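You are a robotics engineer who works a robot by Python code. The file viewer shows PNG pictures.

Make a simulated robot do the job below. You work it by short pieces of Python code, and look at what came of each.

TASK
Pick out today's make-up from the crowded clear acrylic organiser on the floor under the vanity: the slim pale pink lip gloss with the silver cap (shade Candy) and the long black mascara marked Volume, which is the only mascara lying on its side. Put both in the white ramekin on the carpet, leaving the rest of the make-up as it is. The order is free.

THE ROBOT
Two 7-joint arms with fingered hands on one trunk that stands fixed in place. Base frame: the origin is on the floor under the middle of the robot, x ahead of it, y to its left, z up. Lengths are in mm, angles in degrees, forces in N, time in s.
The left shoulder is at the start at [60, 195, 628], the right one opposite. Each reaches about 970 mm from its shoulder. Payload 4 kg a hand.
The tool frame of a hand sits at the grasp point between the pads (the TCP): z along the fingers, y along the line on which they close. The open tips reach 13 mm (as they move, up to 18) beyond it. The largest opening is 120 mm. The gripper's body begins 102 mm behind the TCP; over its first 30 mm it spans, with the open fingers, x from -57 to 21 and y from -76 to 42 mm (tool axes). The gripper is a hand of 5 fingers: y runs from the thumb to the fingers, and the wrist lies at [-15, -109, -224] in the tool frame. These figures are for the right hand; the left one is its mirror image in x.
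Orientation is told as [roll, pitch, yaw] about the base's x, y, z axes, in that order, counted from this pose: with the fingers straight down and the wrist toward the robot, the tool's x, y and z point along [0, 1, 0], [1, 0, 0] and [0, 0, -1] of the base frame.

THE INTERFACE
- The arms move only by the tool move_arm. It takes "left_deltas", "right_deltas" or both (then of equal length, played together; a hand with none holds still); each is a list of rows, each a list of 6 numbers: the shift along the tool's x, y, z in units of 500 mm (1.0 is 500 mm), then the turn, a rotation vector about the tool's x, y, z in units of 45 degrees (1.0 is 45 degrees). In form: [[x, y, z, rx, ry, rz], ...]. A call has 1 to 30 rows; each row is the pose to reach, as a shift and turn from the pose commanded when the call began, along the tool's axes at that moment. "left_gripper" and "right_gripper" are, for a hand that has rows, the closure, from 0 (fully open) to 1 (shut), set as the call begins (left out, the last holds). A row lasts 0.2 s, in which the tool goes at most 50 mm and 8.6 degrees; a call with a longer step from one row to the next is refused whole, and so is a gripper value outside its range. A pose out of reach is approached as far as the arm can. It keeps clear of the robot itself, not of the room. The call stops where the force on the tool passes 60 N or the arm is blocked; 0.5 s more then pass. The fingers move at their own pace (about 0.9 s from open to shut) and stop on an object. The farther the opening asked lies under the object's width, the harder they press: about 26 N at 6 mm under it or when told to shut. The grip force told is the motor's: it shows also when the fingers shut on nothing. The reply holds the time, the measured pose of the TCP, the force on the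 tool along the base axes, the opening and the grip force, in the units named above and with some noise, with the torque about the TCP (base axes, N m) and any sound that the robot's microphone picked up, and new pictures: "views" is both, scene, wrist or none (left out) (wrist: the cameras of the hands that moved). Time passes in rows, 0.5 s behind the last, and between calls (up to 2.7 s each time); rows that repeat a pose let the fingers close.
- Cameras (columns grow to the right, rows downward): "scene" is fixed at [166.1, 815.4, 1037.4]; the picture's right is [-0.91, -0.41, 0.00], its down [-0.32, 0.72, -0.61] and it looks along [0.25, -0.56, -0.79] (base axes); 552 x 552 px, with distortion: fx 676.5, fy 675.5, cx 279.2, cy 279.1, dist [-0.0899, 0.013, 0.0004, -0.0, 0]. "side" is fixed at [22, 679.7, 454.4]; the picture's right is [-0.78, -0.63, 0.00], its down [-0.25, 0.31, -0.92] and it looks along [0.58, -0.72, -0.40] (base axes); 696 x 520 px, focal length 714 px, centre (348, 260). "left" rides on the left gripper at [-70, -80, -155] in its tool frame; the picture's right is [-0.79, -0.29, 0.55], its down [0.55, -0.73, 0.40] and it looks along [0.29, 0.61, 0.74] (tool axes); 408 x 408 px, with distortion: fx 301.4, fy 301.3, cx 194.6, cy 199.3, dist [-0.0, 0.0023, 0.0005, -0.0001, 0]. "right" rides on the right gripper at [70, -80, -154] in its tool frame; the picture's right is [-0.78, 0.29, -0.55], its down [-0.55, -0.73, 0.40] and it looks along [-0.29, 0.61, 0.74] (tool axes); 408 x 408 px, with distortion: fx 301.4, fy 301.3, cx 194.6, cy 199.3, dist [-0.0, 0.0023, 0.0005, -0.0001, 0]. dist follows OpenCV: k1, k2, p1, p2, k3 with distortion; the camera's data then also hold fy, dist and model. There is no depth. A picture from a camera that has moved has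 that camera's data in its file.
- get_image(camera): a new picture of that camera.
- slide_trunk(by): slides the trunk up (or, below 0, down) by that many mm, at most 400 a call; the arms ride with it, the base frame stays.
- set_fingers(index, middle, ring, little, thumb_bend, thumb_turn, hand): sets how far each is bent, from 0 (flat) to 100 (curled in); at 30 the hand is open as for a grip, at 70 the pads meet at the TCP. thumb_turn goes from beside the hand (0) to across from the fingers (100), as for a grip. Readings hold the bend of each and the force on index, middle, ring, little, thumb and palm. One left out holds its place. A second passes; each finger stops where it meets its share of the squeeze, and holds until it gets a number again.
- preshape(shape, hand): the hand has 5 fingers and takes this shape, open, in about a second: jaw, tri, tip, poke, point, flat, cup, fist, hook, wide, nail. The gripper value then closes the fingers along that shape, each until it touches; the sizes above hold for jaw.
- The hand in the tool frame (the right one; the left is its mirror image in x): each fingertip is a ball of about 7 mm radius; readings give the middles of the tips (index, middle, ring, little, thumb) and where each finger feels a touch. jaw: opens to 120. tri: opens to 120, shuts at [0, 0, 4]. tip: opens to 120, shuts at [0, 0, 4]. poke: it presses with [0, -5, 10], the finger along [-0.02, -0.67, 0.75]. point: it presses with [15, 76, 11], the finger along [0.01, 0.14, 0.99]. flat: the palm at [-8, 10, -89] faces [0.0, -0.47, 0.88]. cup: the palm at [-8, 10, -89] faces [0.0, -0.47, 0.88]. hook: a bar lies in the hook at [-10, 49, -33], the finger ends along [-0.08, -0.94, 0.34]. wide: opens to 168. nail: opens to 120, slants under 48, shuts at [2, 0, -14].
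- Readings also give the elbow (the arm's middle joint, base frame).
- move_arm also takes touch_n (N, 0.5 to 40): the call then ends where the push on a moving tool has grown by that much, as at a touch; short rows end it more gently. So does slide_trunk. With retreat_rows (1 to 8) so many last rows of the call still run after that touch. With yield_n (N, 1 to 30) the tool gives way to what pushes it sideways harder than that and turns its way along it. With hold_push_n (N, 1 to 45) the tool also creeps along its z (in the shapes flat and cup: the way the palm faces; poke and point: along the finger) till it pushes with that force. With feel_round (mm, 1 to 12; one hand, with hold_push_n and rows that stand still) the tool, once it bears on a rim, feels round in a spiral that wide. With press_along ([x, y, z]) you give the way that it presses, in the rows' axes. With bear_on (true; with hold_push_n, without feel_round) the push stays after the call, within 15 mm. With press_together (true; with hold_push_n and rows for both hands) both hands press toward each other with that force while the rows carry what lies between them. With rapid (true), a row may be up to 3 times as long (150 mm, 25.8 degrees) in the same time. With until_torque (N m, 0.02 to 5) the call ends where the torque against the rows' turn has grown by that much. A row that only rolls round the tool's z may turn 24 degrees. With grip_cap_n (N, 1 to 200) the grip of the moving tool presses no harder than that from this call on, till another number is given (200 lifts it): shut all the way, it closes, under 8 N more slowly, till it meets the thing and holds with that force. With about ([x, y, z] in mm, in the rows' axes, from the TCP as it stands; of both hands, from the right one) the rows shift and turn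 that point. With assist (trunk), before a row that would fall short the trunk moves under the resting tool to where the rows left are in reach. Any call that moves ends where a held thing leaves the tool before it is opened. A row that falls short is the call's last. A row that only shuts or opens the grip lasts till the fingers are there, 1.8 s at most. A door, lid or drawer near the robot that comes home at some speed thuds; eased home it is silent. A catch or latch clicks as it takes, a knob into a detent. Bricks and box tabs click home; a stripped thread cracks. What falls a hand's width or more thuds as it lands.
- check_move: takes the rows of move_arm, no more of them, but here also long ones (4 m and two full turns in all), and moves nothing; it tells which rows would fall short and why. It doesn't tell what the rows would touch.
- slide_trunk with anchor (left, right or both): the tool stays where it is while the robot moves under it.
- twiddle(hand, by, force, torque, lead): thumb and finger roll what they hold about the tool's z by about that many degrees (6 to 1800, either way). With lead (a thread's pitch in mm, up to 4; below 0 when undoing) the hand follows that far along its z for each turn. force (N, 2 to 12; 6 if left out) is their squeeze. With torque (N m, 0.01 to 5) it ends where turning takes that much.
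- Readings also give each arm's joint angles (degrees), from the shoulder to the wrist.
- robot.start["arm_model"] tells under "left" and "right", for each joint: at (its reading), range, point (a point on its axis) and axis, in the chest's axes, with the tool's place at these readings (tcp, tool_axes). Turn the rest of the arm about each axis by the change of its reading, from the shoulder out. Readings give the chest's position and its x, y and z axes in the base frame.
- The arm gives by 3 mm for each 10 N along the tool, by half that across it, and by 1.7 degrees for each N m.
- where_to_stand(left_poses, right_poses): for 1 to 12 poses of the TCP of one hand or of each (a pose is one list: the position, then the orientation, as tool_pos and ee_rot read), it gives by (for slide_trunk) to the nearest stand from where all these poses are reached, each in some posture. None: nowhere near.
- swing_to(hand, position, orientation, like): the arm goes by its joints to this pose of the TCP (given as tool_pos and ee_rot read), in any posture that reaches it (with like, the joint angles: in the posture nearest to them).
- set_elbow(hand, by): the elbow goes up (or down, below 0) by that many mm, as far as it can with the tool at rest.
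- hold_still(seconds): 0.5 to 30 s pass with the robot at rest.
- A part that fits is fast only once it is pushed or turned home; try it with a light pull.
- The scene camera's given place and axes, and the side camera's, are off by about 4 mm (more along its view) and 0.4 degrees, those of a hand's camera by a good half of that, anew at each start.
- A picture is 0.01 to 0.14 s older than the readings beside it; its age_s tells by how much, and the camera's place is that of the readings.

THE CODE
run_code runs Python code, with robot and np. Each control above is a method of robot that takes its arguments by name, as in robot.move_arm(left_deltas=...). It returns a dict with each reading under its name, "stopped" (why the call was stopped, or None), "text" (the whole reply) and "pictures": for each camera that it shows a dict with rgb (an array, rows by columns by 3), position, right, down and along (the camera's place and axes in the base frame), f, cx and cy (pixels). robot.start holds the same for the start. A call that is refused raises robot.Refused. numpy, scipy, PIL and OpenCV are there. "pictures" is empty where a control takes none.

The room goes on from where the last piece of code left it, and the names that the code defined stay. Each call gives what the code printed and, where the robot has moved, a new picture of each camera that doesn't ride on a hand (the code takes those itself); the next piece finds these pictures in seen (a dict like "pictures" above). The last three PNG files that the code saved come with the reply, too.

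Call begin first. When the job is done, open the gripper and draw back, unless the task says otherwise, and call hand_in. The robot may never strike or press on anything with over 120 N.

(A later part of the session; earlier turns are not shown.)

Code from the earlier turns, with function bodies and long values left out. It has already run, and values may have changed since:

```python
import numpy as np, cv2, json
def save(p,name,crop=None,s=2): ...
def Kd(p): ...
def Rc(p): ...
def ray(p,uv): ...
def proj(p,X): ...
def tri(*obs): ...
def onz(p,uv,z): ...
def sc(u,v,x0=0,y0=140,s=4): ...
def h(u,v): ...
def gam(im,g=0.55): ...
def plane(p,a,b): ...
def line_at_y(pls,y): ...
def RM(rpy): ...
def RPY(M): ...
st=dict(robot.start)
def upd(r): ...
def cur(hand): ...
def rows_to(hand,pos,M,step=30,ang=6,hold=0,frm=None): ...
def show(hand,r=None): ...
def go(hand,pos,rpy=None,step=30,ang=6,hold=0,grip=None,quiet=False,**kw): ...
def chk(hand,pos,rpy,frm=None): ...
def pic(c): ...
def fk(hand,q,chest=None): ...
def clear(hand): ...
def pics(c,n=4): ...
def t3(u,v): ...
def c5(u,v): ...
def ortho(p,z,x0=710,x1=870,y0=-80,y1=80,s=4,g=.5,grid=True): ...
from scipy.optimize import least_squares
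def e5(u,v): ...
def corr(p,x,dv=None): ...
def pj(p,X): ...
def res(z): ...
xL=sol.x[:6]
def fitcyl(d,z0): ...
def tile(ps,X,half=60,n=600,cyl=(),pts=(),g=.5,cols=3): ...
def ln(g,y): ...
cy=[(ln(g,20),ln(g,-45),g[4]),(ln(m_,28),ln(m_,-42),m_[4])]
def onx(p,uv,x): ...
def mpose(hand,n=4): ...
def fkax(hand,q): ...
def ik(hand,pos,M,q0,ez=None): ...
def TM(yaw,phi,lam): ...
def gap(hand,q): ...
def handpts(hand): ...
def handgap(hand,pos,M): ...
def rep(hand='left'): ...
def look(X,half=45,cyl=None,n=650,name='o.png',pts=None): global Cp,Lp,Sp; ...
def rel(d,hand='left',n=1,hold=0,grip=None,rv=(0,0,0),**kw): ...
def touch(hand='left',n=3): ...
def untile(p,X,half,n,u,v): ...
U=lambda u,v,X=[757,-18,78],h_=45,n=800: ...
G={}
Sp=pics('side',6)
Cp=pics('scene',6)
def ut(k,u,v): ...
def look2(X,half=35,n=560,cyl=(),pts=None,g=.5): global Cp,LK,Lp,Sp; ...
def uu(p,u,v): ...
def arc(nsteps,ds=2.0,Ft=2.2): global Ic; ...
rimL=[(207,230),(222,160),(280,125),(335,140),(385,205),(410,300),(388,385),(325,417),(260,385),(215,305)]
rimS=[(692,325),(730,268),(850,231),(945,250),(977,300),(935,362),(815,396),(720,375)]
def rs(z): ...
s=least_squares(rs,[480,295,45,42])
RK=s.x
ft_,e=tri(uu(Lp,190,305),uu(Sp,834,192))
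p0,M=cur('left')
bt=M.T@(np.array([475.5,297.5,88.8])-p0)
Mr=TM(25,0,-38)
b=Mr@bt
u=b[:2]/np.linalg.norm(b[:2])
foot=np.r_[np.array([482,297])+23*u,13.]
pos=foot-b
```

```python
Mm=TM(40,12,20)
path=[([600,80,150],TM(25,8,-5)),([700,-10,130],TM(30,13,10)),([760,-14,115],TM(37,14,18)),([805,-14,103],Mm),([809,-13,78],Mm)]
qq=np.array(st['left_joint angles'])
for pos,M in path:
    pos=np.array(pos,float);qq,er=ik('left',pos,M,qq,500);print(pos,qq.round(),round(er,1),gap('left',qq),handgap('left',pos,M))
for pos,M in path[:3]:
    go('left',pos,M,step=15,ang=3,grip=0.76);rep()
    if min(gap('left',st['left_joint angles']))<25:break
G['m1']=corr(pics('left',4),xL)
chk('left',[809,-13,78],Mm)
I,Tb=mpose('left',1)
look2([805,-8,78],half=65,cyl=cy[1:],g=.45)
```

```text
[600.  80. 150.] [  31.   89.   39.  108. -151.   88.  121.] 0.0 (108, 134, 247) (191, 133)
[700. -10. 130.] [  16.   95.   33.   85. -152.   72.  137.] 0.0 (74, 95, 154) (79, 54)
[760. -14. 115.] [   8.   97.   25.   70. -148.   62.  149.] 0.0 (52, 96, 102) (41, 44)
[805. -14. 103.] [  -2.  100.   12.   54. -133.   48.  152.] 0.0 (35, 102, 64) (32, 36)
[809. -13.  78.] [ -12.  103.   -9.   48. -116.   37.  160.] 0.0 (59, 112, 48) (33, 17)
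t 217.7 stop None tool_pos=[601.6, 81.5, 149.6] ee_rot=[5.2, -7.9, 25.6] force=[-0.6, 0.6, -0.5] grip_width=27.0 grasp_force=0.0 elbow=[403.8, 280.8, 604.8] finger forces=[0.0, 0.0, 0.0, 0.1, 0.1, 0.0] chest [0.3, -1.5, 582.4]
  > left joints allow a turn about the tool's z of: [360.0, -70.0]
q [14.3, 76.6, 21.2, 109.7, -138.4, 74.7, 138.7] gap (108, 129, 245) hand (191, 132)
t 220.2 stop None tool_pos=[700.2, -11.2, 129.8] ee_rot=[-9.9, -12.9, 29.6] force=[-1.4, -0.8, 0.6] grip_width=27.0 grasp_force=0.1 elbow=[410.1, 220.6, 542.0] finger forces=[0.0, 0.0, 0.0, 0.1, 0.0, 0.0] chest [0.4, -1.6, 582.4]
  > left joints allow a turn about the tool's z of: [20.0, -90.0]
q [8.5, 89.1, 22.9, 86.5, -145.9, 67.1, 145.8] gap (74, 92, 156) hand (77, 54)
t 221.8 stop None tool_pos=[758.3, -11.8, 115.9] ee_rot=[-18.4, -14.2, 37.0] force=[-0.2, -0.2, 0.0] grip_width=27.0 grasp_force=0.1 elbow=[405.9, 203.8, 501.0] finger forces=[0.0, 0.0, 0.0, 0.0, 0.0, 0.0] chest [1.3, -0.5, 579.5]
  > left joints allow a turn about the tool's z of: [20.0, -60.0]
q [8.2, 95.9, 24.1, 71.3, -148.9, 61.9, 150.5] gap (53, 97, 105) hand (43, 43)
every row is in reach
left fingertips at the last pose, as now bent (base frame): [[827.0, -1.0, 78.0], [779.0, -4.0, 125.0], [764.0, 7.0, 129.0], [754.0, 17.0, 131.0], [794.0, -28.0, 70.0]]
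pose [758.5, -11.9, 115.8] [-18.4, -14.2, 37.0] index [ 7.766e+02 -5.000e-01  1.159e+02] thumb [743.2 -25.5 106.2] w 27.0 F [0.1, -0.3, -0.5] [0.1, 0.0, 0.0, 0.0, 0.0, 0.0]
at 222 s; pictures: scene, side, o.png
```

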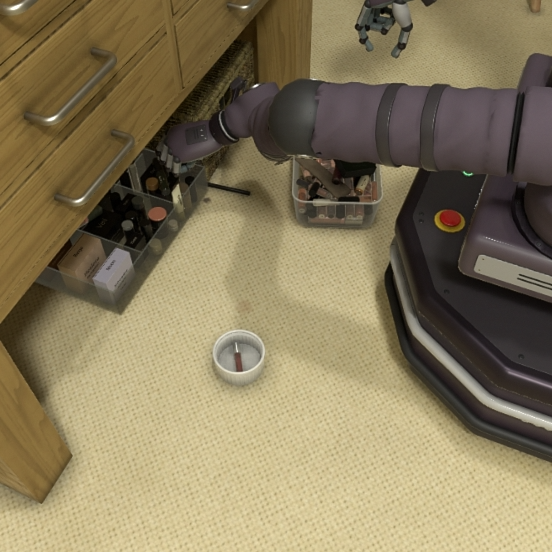

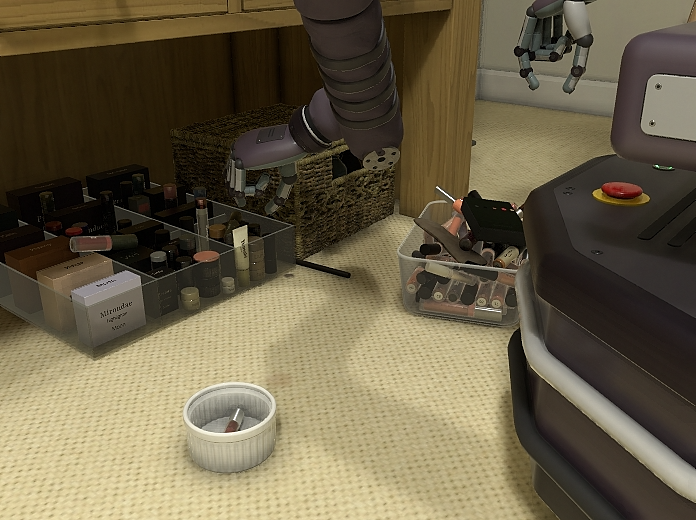

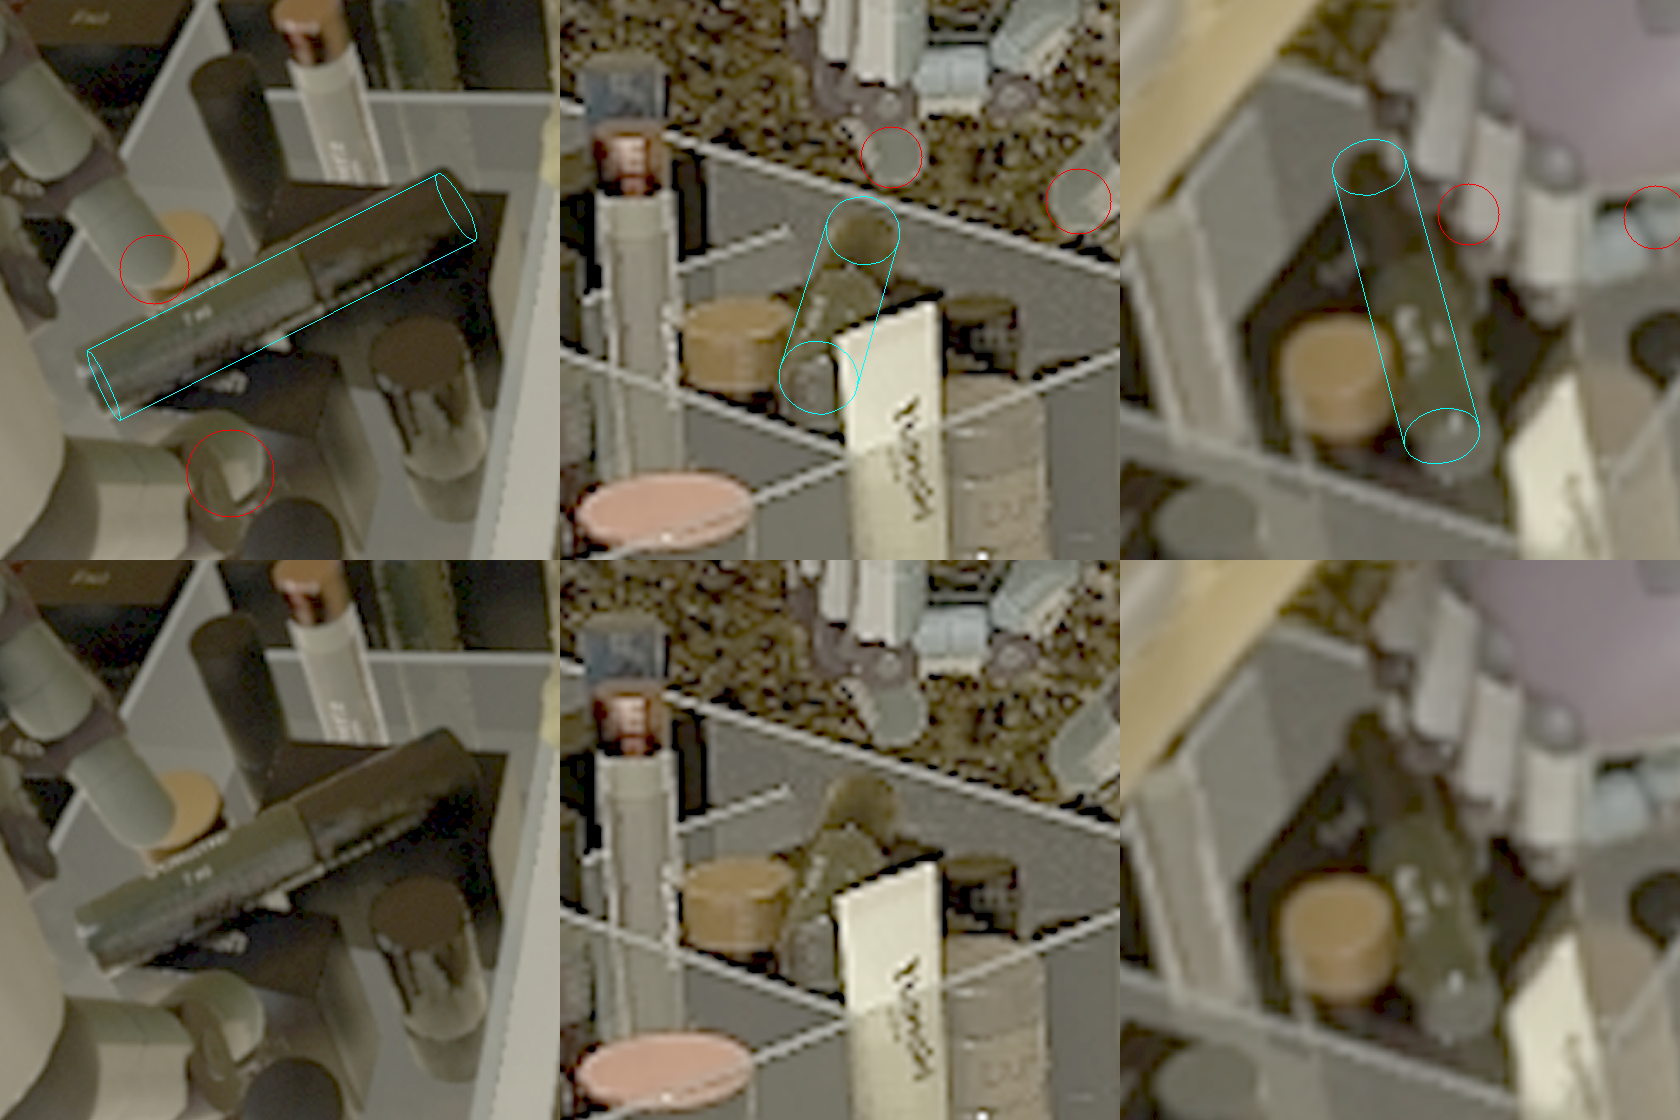

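```python
go('left',[790,-13,106],TM(39,13,20),step=8,ang=2,touch_n=4);rep()
if min(gap('left',st['left_joint angles']))>25:
    go('left',[808,-12,98],Mm,step=5,ang=2,hold=1,touch_n=4);rep()
I,Tb=mpose('left',3)
G['m2']=corr(pics('left',4),xL)
look2([808,-10,80],half=50,cyl=cy[1:],g=.45)
```

```text
t 224.2 stop None tool_pos=[789.9, -13.5, 104.6] ee_rot=[-20.1, -13.0, 39.2] force=[0.4, 0.4, -0.6] grip_width=27.0 grasp_force=0.1 elbow=[398.4, 179.4, 482.6] finger forces=[0.1, 0.0, 0.0, 0.0, 0.0, 0.0] chest [1.4, -0.6, 579.5]
  > left joints allow a turn about the tool's z of: [20.0, -40.0]
q [6.0, 100.3, 24.3, 59.9, -145.8, 56.3, 148.7] gap (43, 102, 76) hand (34, 34)
t 225.4 stop None tool_pos=[808.3, -13.3, 99.6] ee_rot=[-19.5, -11.7, 39.9] force=[-0.1, 0.3, 0.5] grip_width=27.0 grasp_force=0.0 elbow=[395.1, 163.5, 467.7] finger forces=[0.0, 0.0, 0.1, 0.0, 0.0, 0.1] chest [1.4, -0.6, 579.5]
  > left joints allow a turn about the tool's z of: [30.0, -20.0]
q [3.7, 103.7, 24.5, 50.6, -140.9, 52.0, 144.1] gap (37, 104, 59) hand (32, 35)
pose [808.07, -13.5, 99.47] [-19.6, -11.8, 40.0] index [825.6  -1.3  98.8] thumb [793.3 -28.2  90.8] w 27.0 F [0.0, -0.2, 0.5] [0.1, 0.1, 0.1, 0.0, 0.0, 0.1]
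at 227 s; pictures: scene, side, o.png
```

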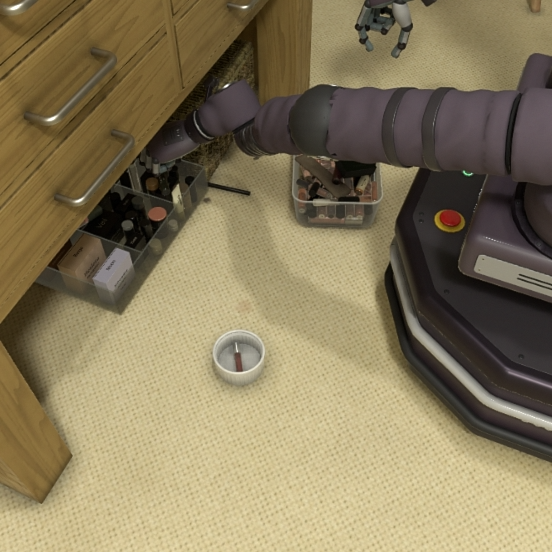

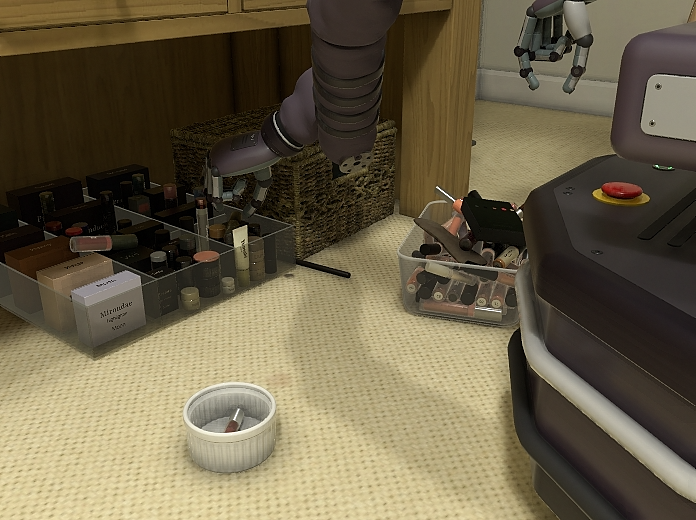

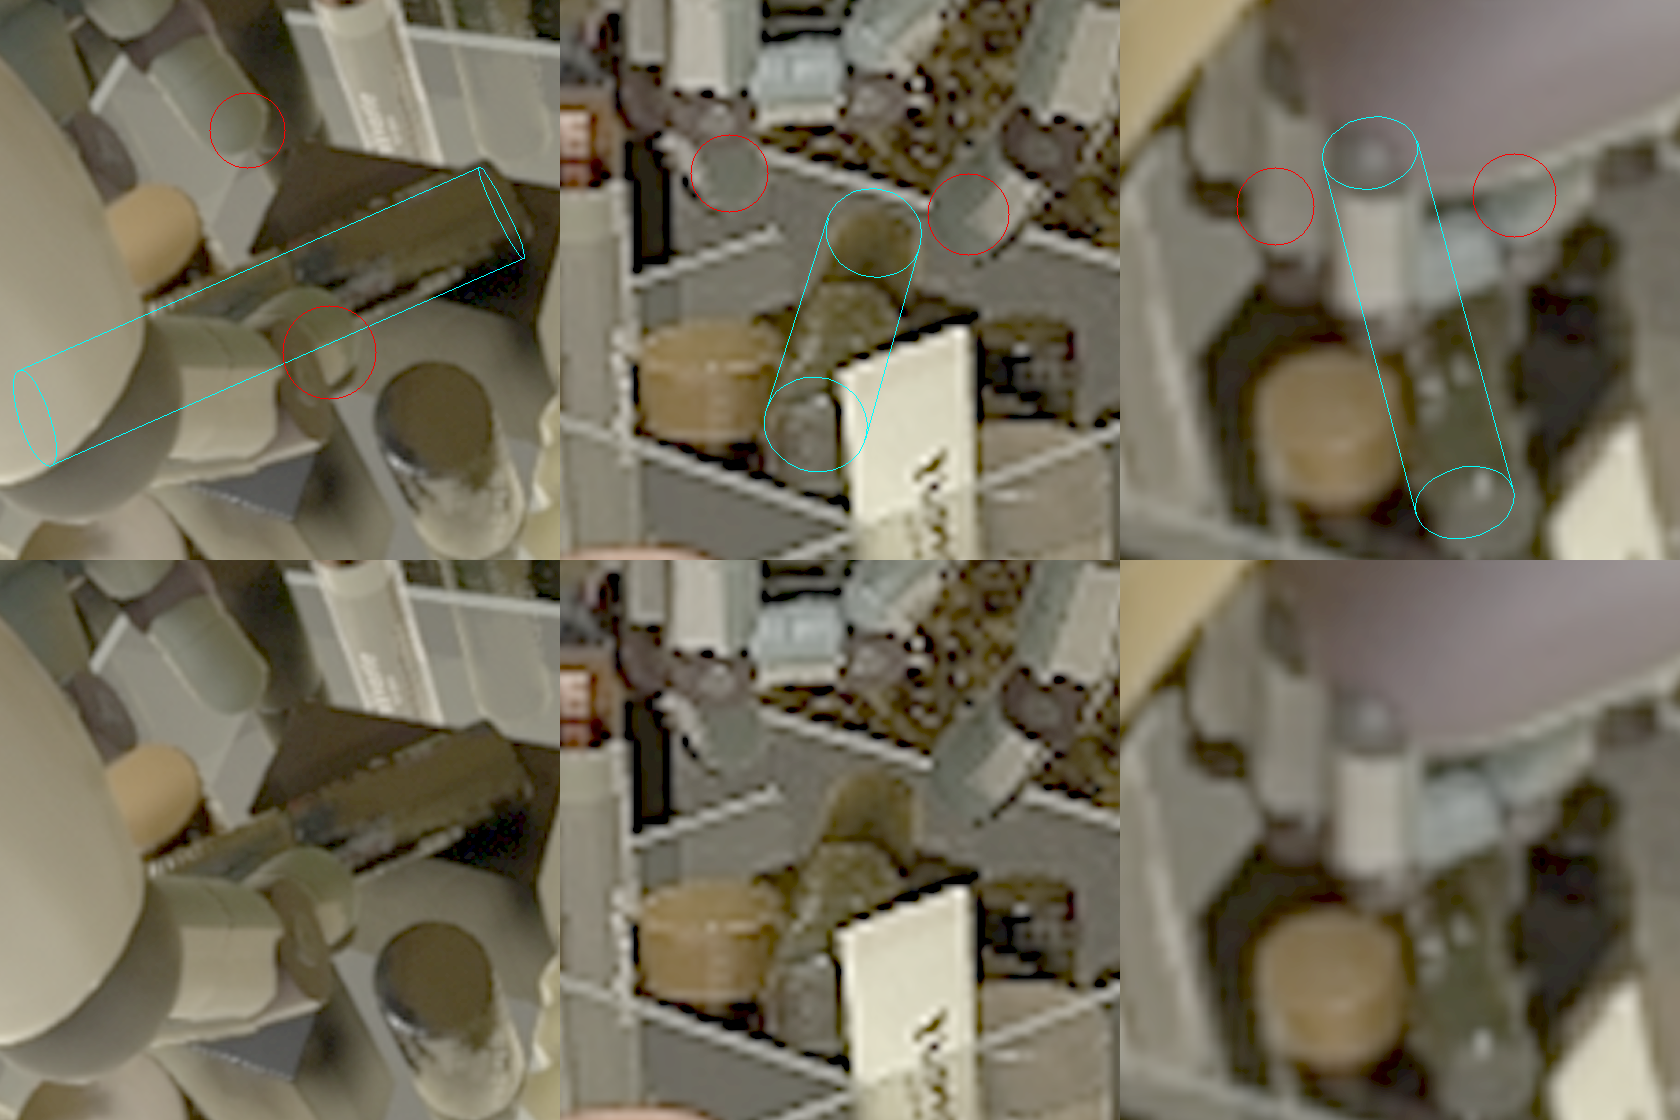

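```python
ax_x=np.array([-np.sin(np.radians(40)),np.cos(np.radians(40)),0])
r=rel((0.3,0.8,-8),n=4,hold=2,grip=0.785)
r=rel((0,0,-6),n=4,hold=2,rv=ax_x*2.5);rep()
I,Tb=mpose('left',3)
look2([808,-10,76],half=42,cyl=[(cy[1][0]-[0,0,2.8],cy[1][1]-[0,0,2.8],8.8)],g=.45)
```

```text
[808.4, -11.8, 89.5] F [0.1, 0.4, 0.6] ff [0.0, 0.1, 0.0, 0.1, 0.1, 0.0] w 26.4 g 0.0  []
[809.6, -12.6, 83.8] F [-0.8, -0.1, -0.3] ff [0.0, 0.0, 0.0, 0.0, 0.0, 0.0] w 26.4 g 0.0  []
q [3.7, 105.7, 24.7, 46.8, -138.8, 48.6, 142.6] gap (44, 115, 54) hand (35, 22)
pose [809.7, -12.43, 84.0] [-19.9, -9.4, 40.1] index [ 8.267e+02 -7.000e-01  8.300e+01] thumb [794.9 -26.1  76.5] w 26.4 F [-1.1, 0.0, -0.1] [0.0, 0.0, 0.0, 0.0, 0.0, 0.0]
at 231 s; pictures: scene, side, o.png
```

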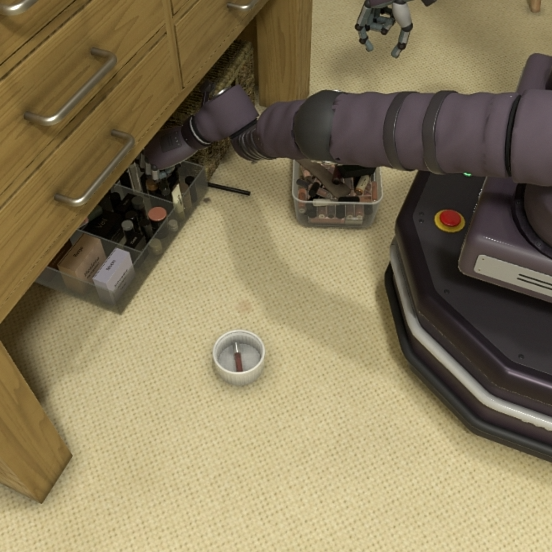

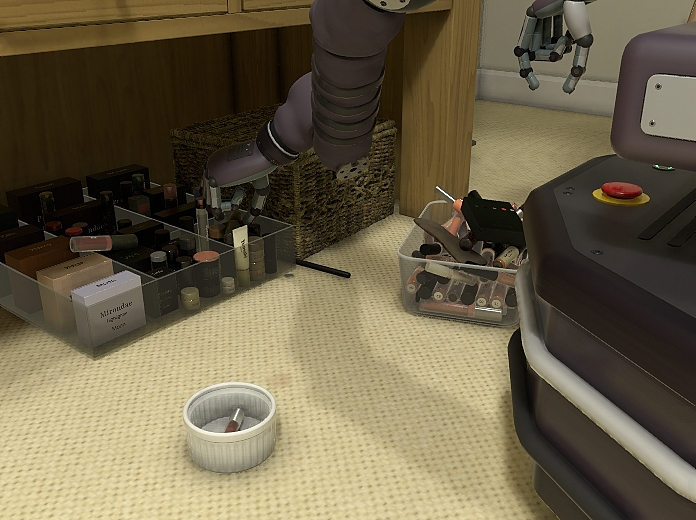

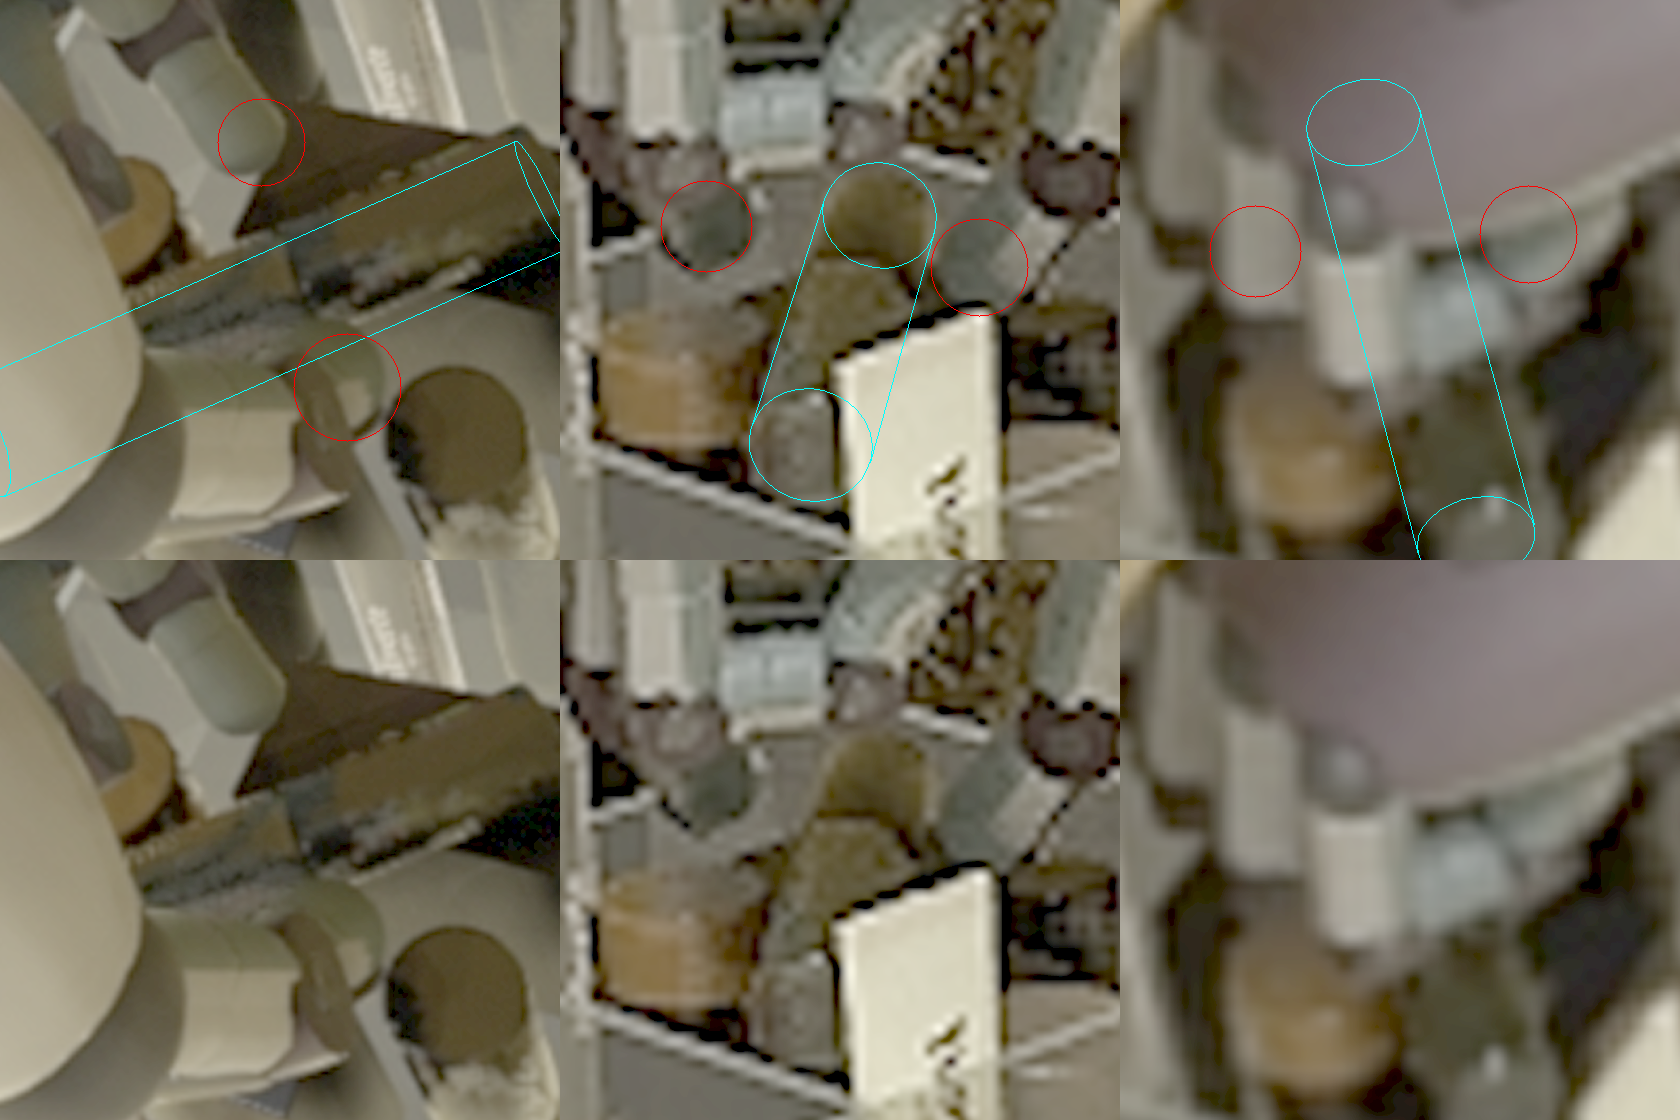

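```python
for i,d in enumerate([-2.5,-2,-1.5,-1,-1,-1,-1,-1]):
    r=rel((0,0,d),n=2,hold=2)
    if max(r['left_finger forces'])>0.3 or np.linalg.norm(r['left_mean force'])>1.5:break
touch(n=1);rep()
I,Tb=mpose('left',2)
look2([808,-10,76],half=42,cyl=[(cy[1][0]-[0,0,2.8],cy[1][1]-[0,0,2.8],8.8)],g=.45)
```

```text
[809.1, -10.9, 82.1] F [0.2, -0.3, 0.7] ff [0.0, 0.1, 0.0, 0.0, 0.0, 0.1] w 26.4 g 0.0  []
[809.0, -12.0, 81.5] F [-0.8, -0.7, 0.1] ff [0.0, 0.1, 0.0, 0.0, 0.1, 0.0] w 26.4 g 0.1  []
[809.4, -11.8, 80.1] F [-0.9, 0.3, -1.0] ff [0.0, 0.0, 0.0, 0.0, 0.1, 0.0] w 26.4 g 0.1  []
[809.3, -11.8, 80.0] F [-0.1, -0.3, 0.9] ff [0.0, 0.0, 0.0, 0.0, 0.2, 0.0] w 26.4 g 0.0  []
[809.4, -12.1, 78.5] F [0.3, 0.9, 2.5] ff [0.0, 0.1, 0.1, 0.0, 2.6, 0.0] w 26.4 g 0.0  []
    [0.0, 0.0, 0.0, 0.0, 3.4, 0.0] [None, None, None, None, [-3.4, -22.3, 13.1]] [-0.4, 20.1, 4.8] [0.2, -19.8, 4.2] [-0.31, 0.59, 3.17]
q [3.3, 106.9, 24.3, 44.9, -138.5, 47.6, 142.4] gap (50, 121, 50) hand (35, 17)
pose [809.55, -12.0, 78.75] [-20.0, -9.2, 40.0] index [ 8.266e+02 -3.000e-01  7.760e+01] thumb [795.  -26.   71.2] w 26.2 F [-0.2, 0.8, 2.9] [0.1, 0.0, 0.1, 0.0, 2.7, 0.0]
at 237 s; pictures: scene, side, o.png
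```

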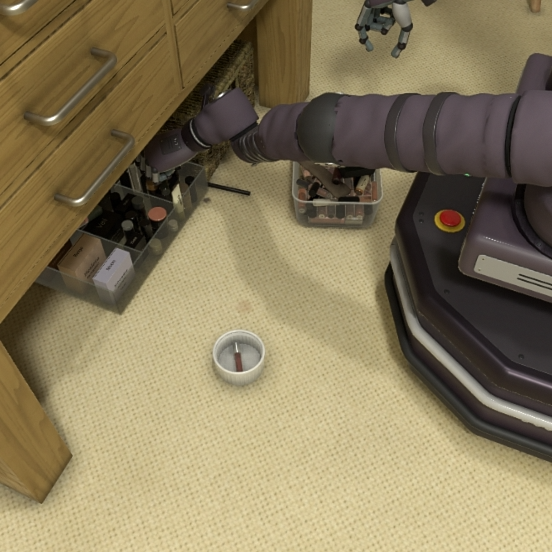

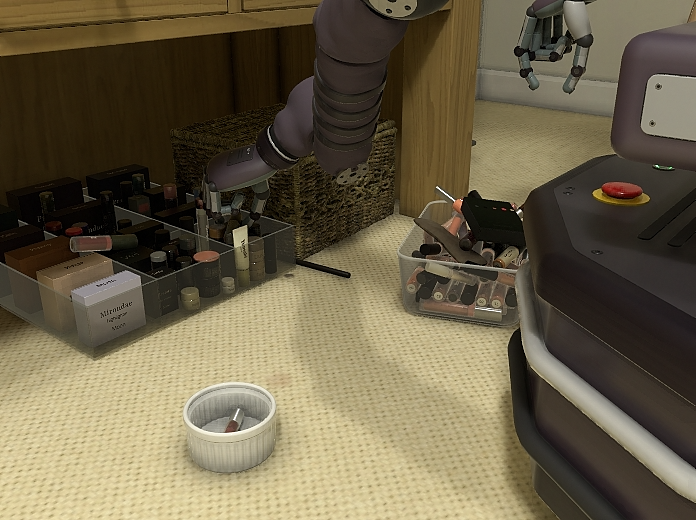

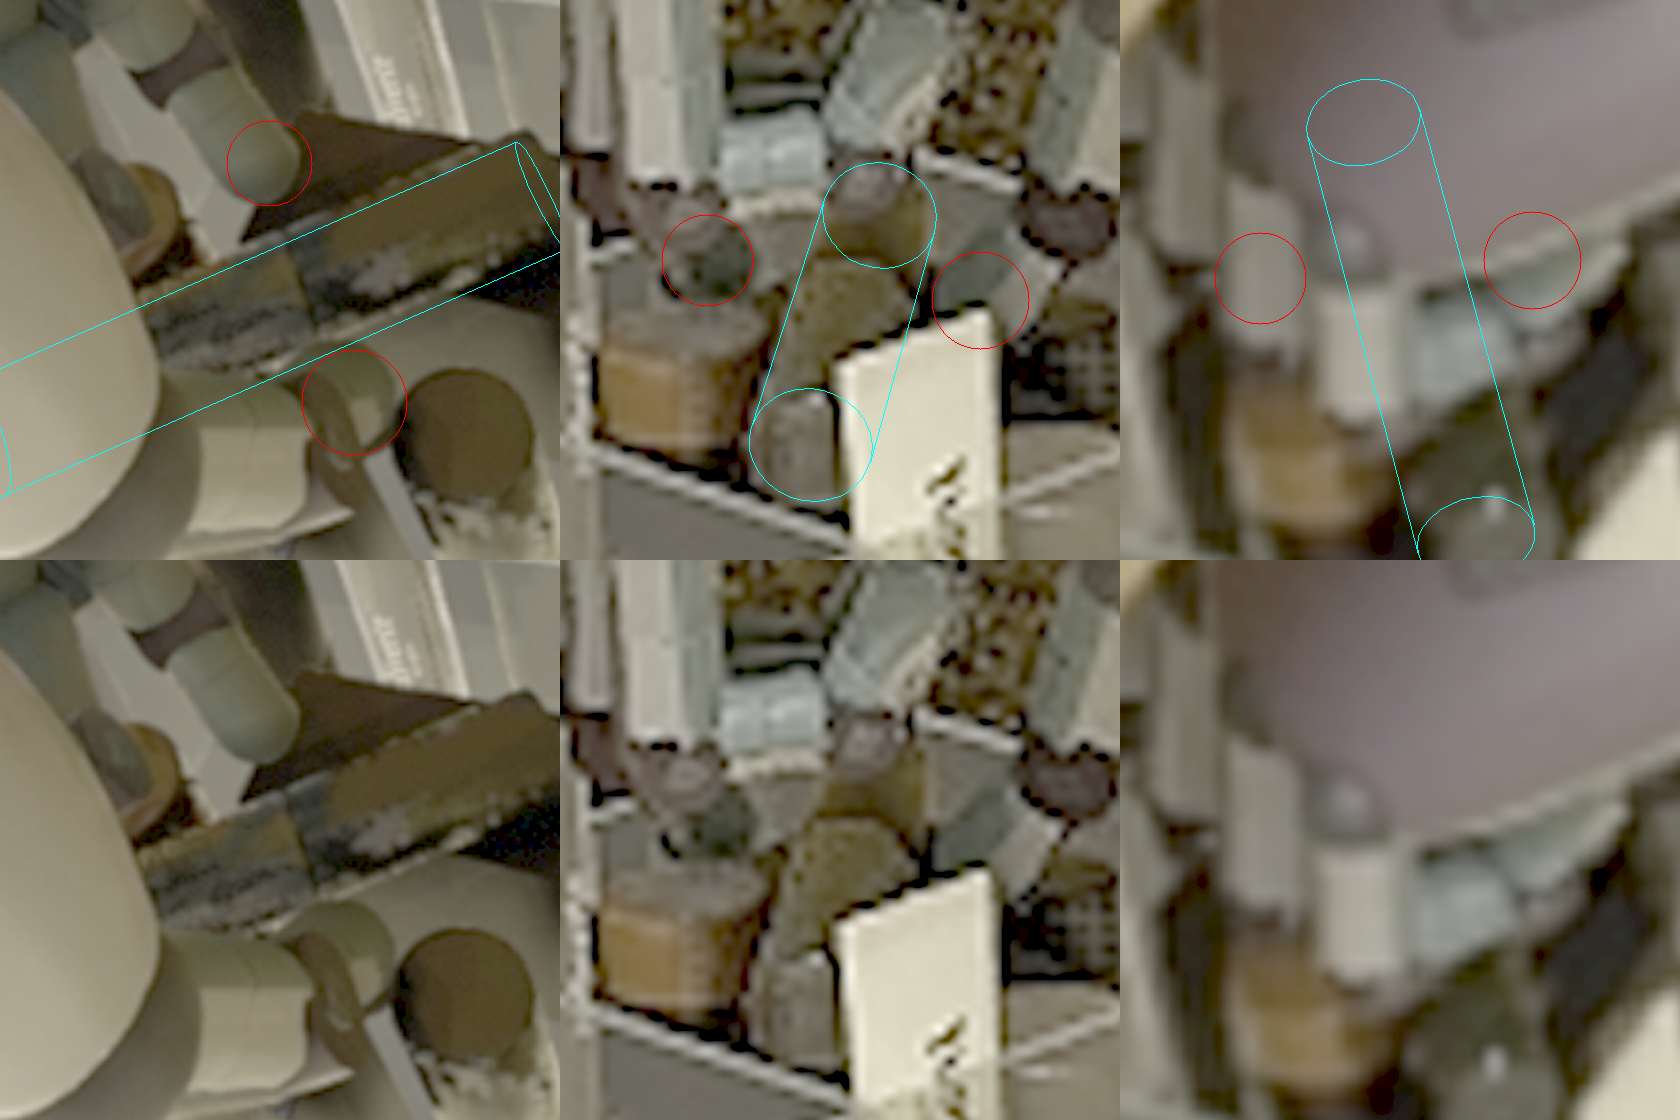

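```python
r=rel((0,0,2),n=2,hold=1)
r=rel((-1.7,1.5,0),n=2,hold=3,grip=0.82)
r=rel((0,0,-1.2),n=4,hold=2,rv=ax_x*4.5);rep()
for i in range(6):
    r=rel((0,0,-0.9),n=1,hold=2)
    if max(r['left_finger forces'])>0.3 or np.linalg.norm(r['left_mean force'])>1.5:break
touch(n=1);rep()
I,Tb=mpose('left',2)
look2([808,-10,76],half=42,cyl=[(cy[1][0]-[0,0,2.8],cy[1][1]-[0,0,2.8],8.8)],g=.45)
```

```text
[809.0, -12.1, 78.9] F [0.4, -0.7, 1.5] ff [0.1, 0.0, 0.0, 0.1, 1.5, 0.1] w 26.2 g 0.1  []
[808.3, -10.1, 78.3] F [-0.3, 0.7, -0.1] ff [0.0, 0.0, 0.0, 0.0, 0.0, 0.0] w 21.6 g 0.0  []
[807.4, -10.2, 76.6] F [0.6, 0.2, -0.7] ff [0.0, 0.1, 0.0, 0.0, 0.0, 0.1] w 21.5 g 0.0  []
q [4.3, 105.7, 25.8, 45.9, -134.4, 45.6, 138.8] gap (41, 115, 57) hand (40, 12)
[807.2, -10.5, 76.5] F [-0.1, 0.3, 0.6] ff [0.1, 0.1, 0.0, 0.0, 0.1, 0.1] w 21.5 g 0.1  []
[807.5, -10.5, 76.2] F [0.3, 1.0, 0.8] ff [0.1, 0.0, 0.0, 0.1, 0.1, 0.1] w 21.5 g 0.0  []
[807.0, -10.2, 74.8] F [0.1, 0.0, 1.2] ff [0.0, 0.0, 0.0, 0.0, 0.6, 0.0] w 21.6 g 0.2  []
    [0.0, 0.0, 0.1, 0.0, 0.6, 0.0] [None, None, None, None, [5.4, -19.8, 12.3]] [0.4, 17.4, 4.0] [0.3, -19.5, 4.1] [-0.34, -0.04, 0.83]
q [4.2, 106.1, 25.7, 45.2, -134.3, 45.3, 138.7] gap (43, 117, 56) hand (40, 11)
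pose [807.0, -10.1, 74.8] [-19.8, -5.0, 39.9] index [8.212e+02 5.000e-01 7.240e+01] thumb [793.1 -23.2  69.2] w 21.6 F [0.5, 0.0, 0.2] [0.0, 0.0, 0.0, 0.0, 0.6, 0.0]
at 244 s; pictures: scene, side, o.png
```

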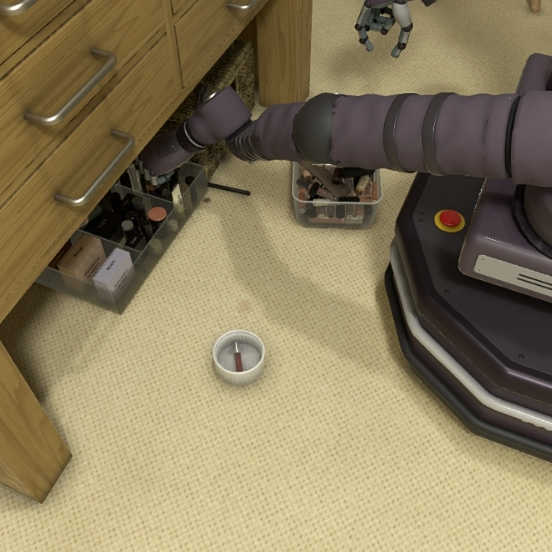

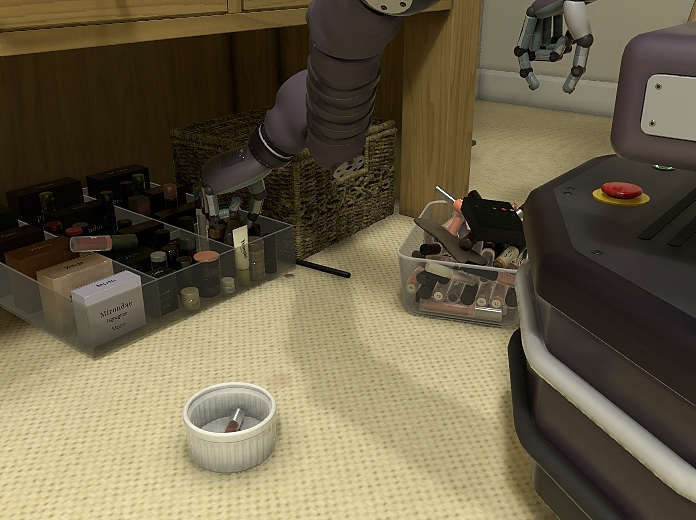

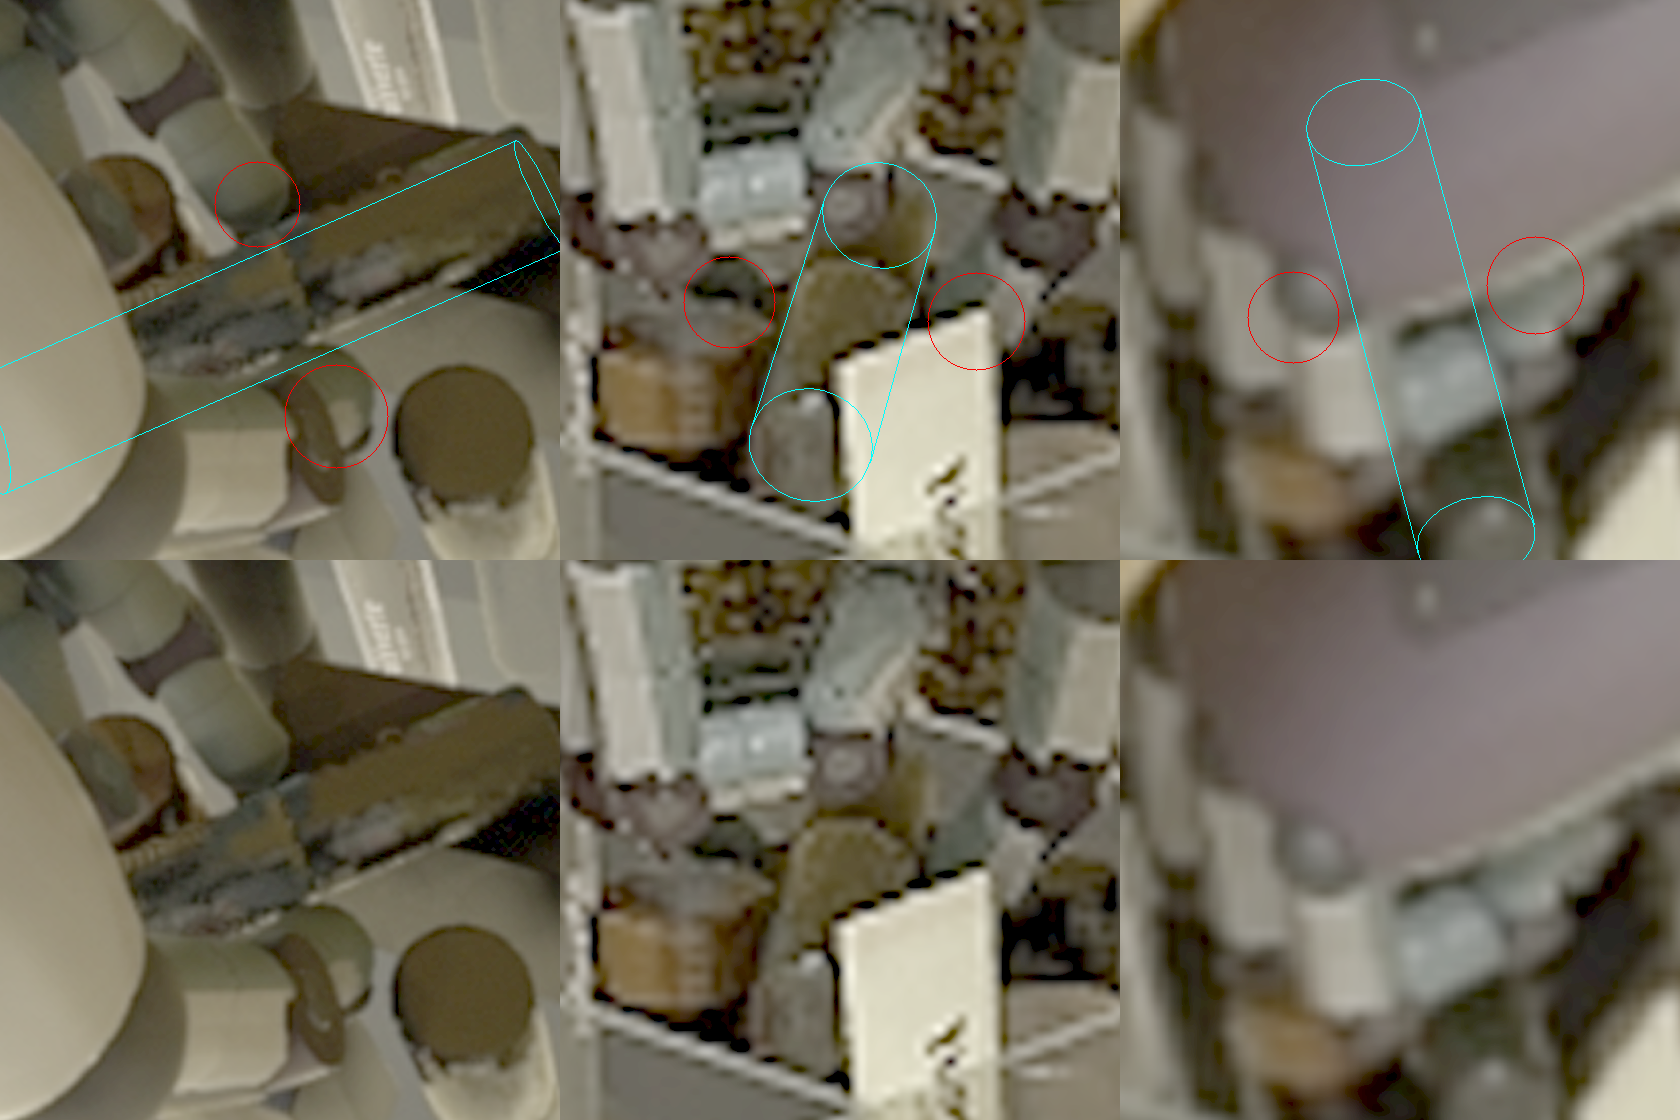

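```python
r=rel((0,0,0),hold=6,grip=1.0,grip_cap_n=7);touch(n=3)
I,Tb=mpose('left',1)
look2([808,-10,76],half=42,cyl=[(cy[1][0]-[0,0,2.8],cy[1][1]-[0,0,2.8],8.8)],g=.45)
```

```text
[807.0, -10.1, 74.7] F [-0.5, 0.2, 0.7] ff [6.7, 0.1, 0.1, 0.1, 6.7, 0.0] w 11.0 g 7.2  []
    [6.6, 0.0, 0.0, 0.1, 6.7, 0.1] [[-0.4, 9.0, 4.8], None, None, None, [-1.1, -8.6, 3.8]] [0.2, 14.4, 4.2] [-1.0, -13.6, 4.3] [-0.32, 0.05, -0.07]
    [6.7, 0.0, 0.0, 0.0, 6.7, 0.0] [[-0.1, 9.2, 4.3], None, None, None, [-0.5, -9.8, 4.2]] [0.2, 14.4, 4.2] [-1.0, -13.6, 4.3] [-0.33, -0.11, 0.49]
    [6.6, 0.0, 0.0, 0.1, 6.7, 0.1] [[0.0, 8.5, 4.3], None, None, None, [-0.3, -8.5, 4.0]] [0.2, 14.4, 4.2] [-1.0, -13.6, 4.3] [-0.48, 0.44, 0.68]
pose [807.0, -10.1, 74.7] [-19.8, -5.0, 39.9] index [819.1  -1.6  72. ] thumb [798.4 -20.4  69.8] w 11.0 F [-0.1, -0.2, -0.2] [6.6, 0.0, 0.0, 0.0, 6.7, 0.0]
at 248 s; pictures: scene, side, o.png
```

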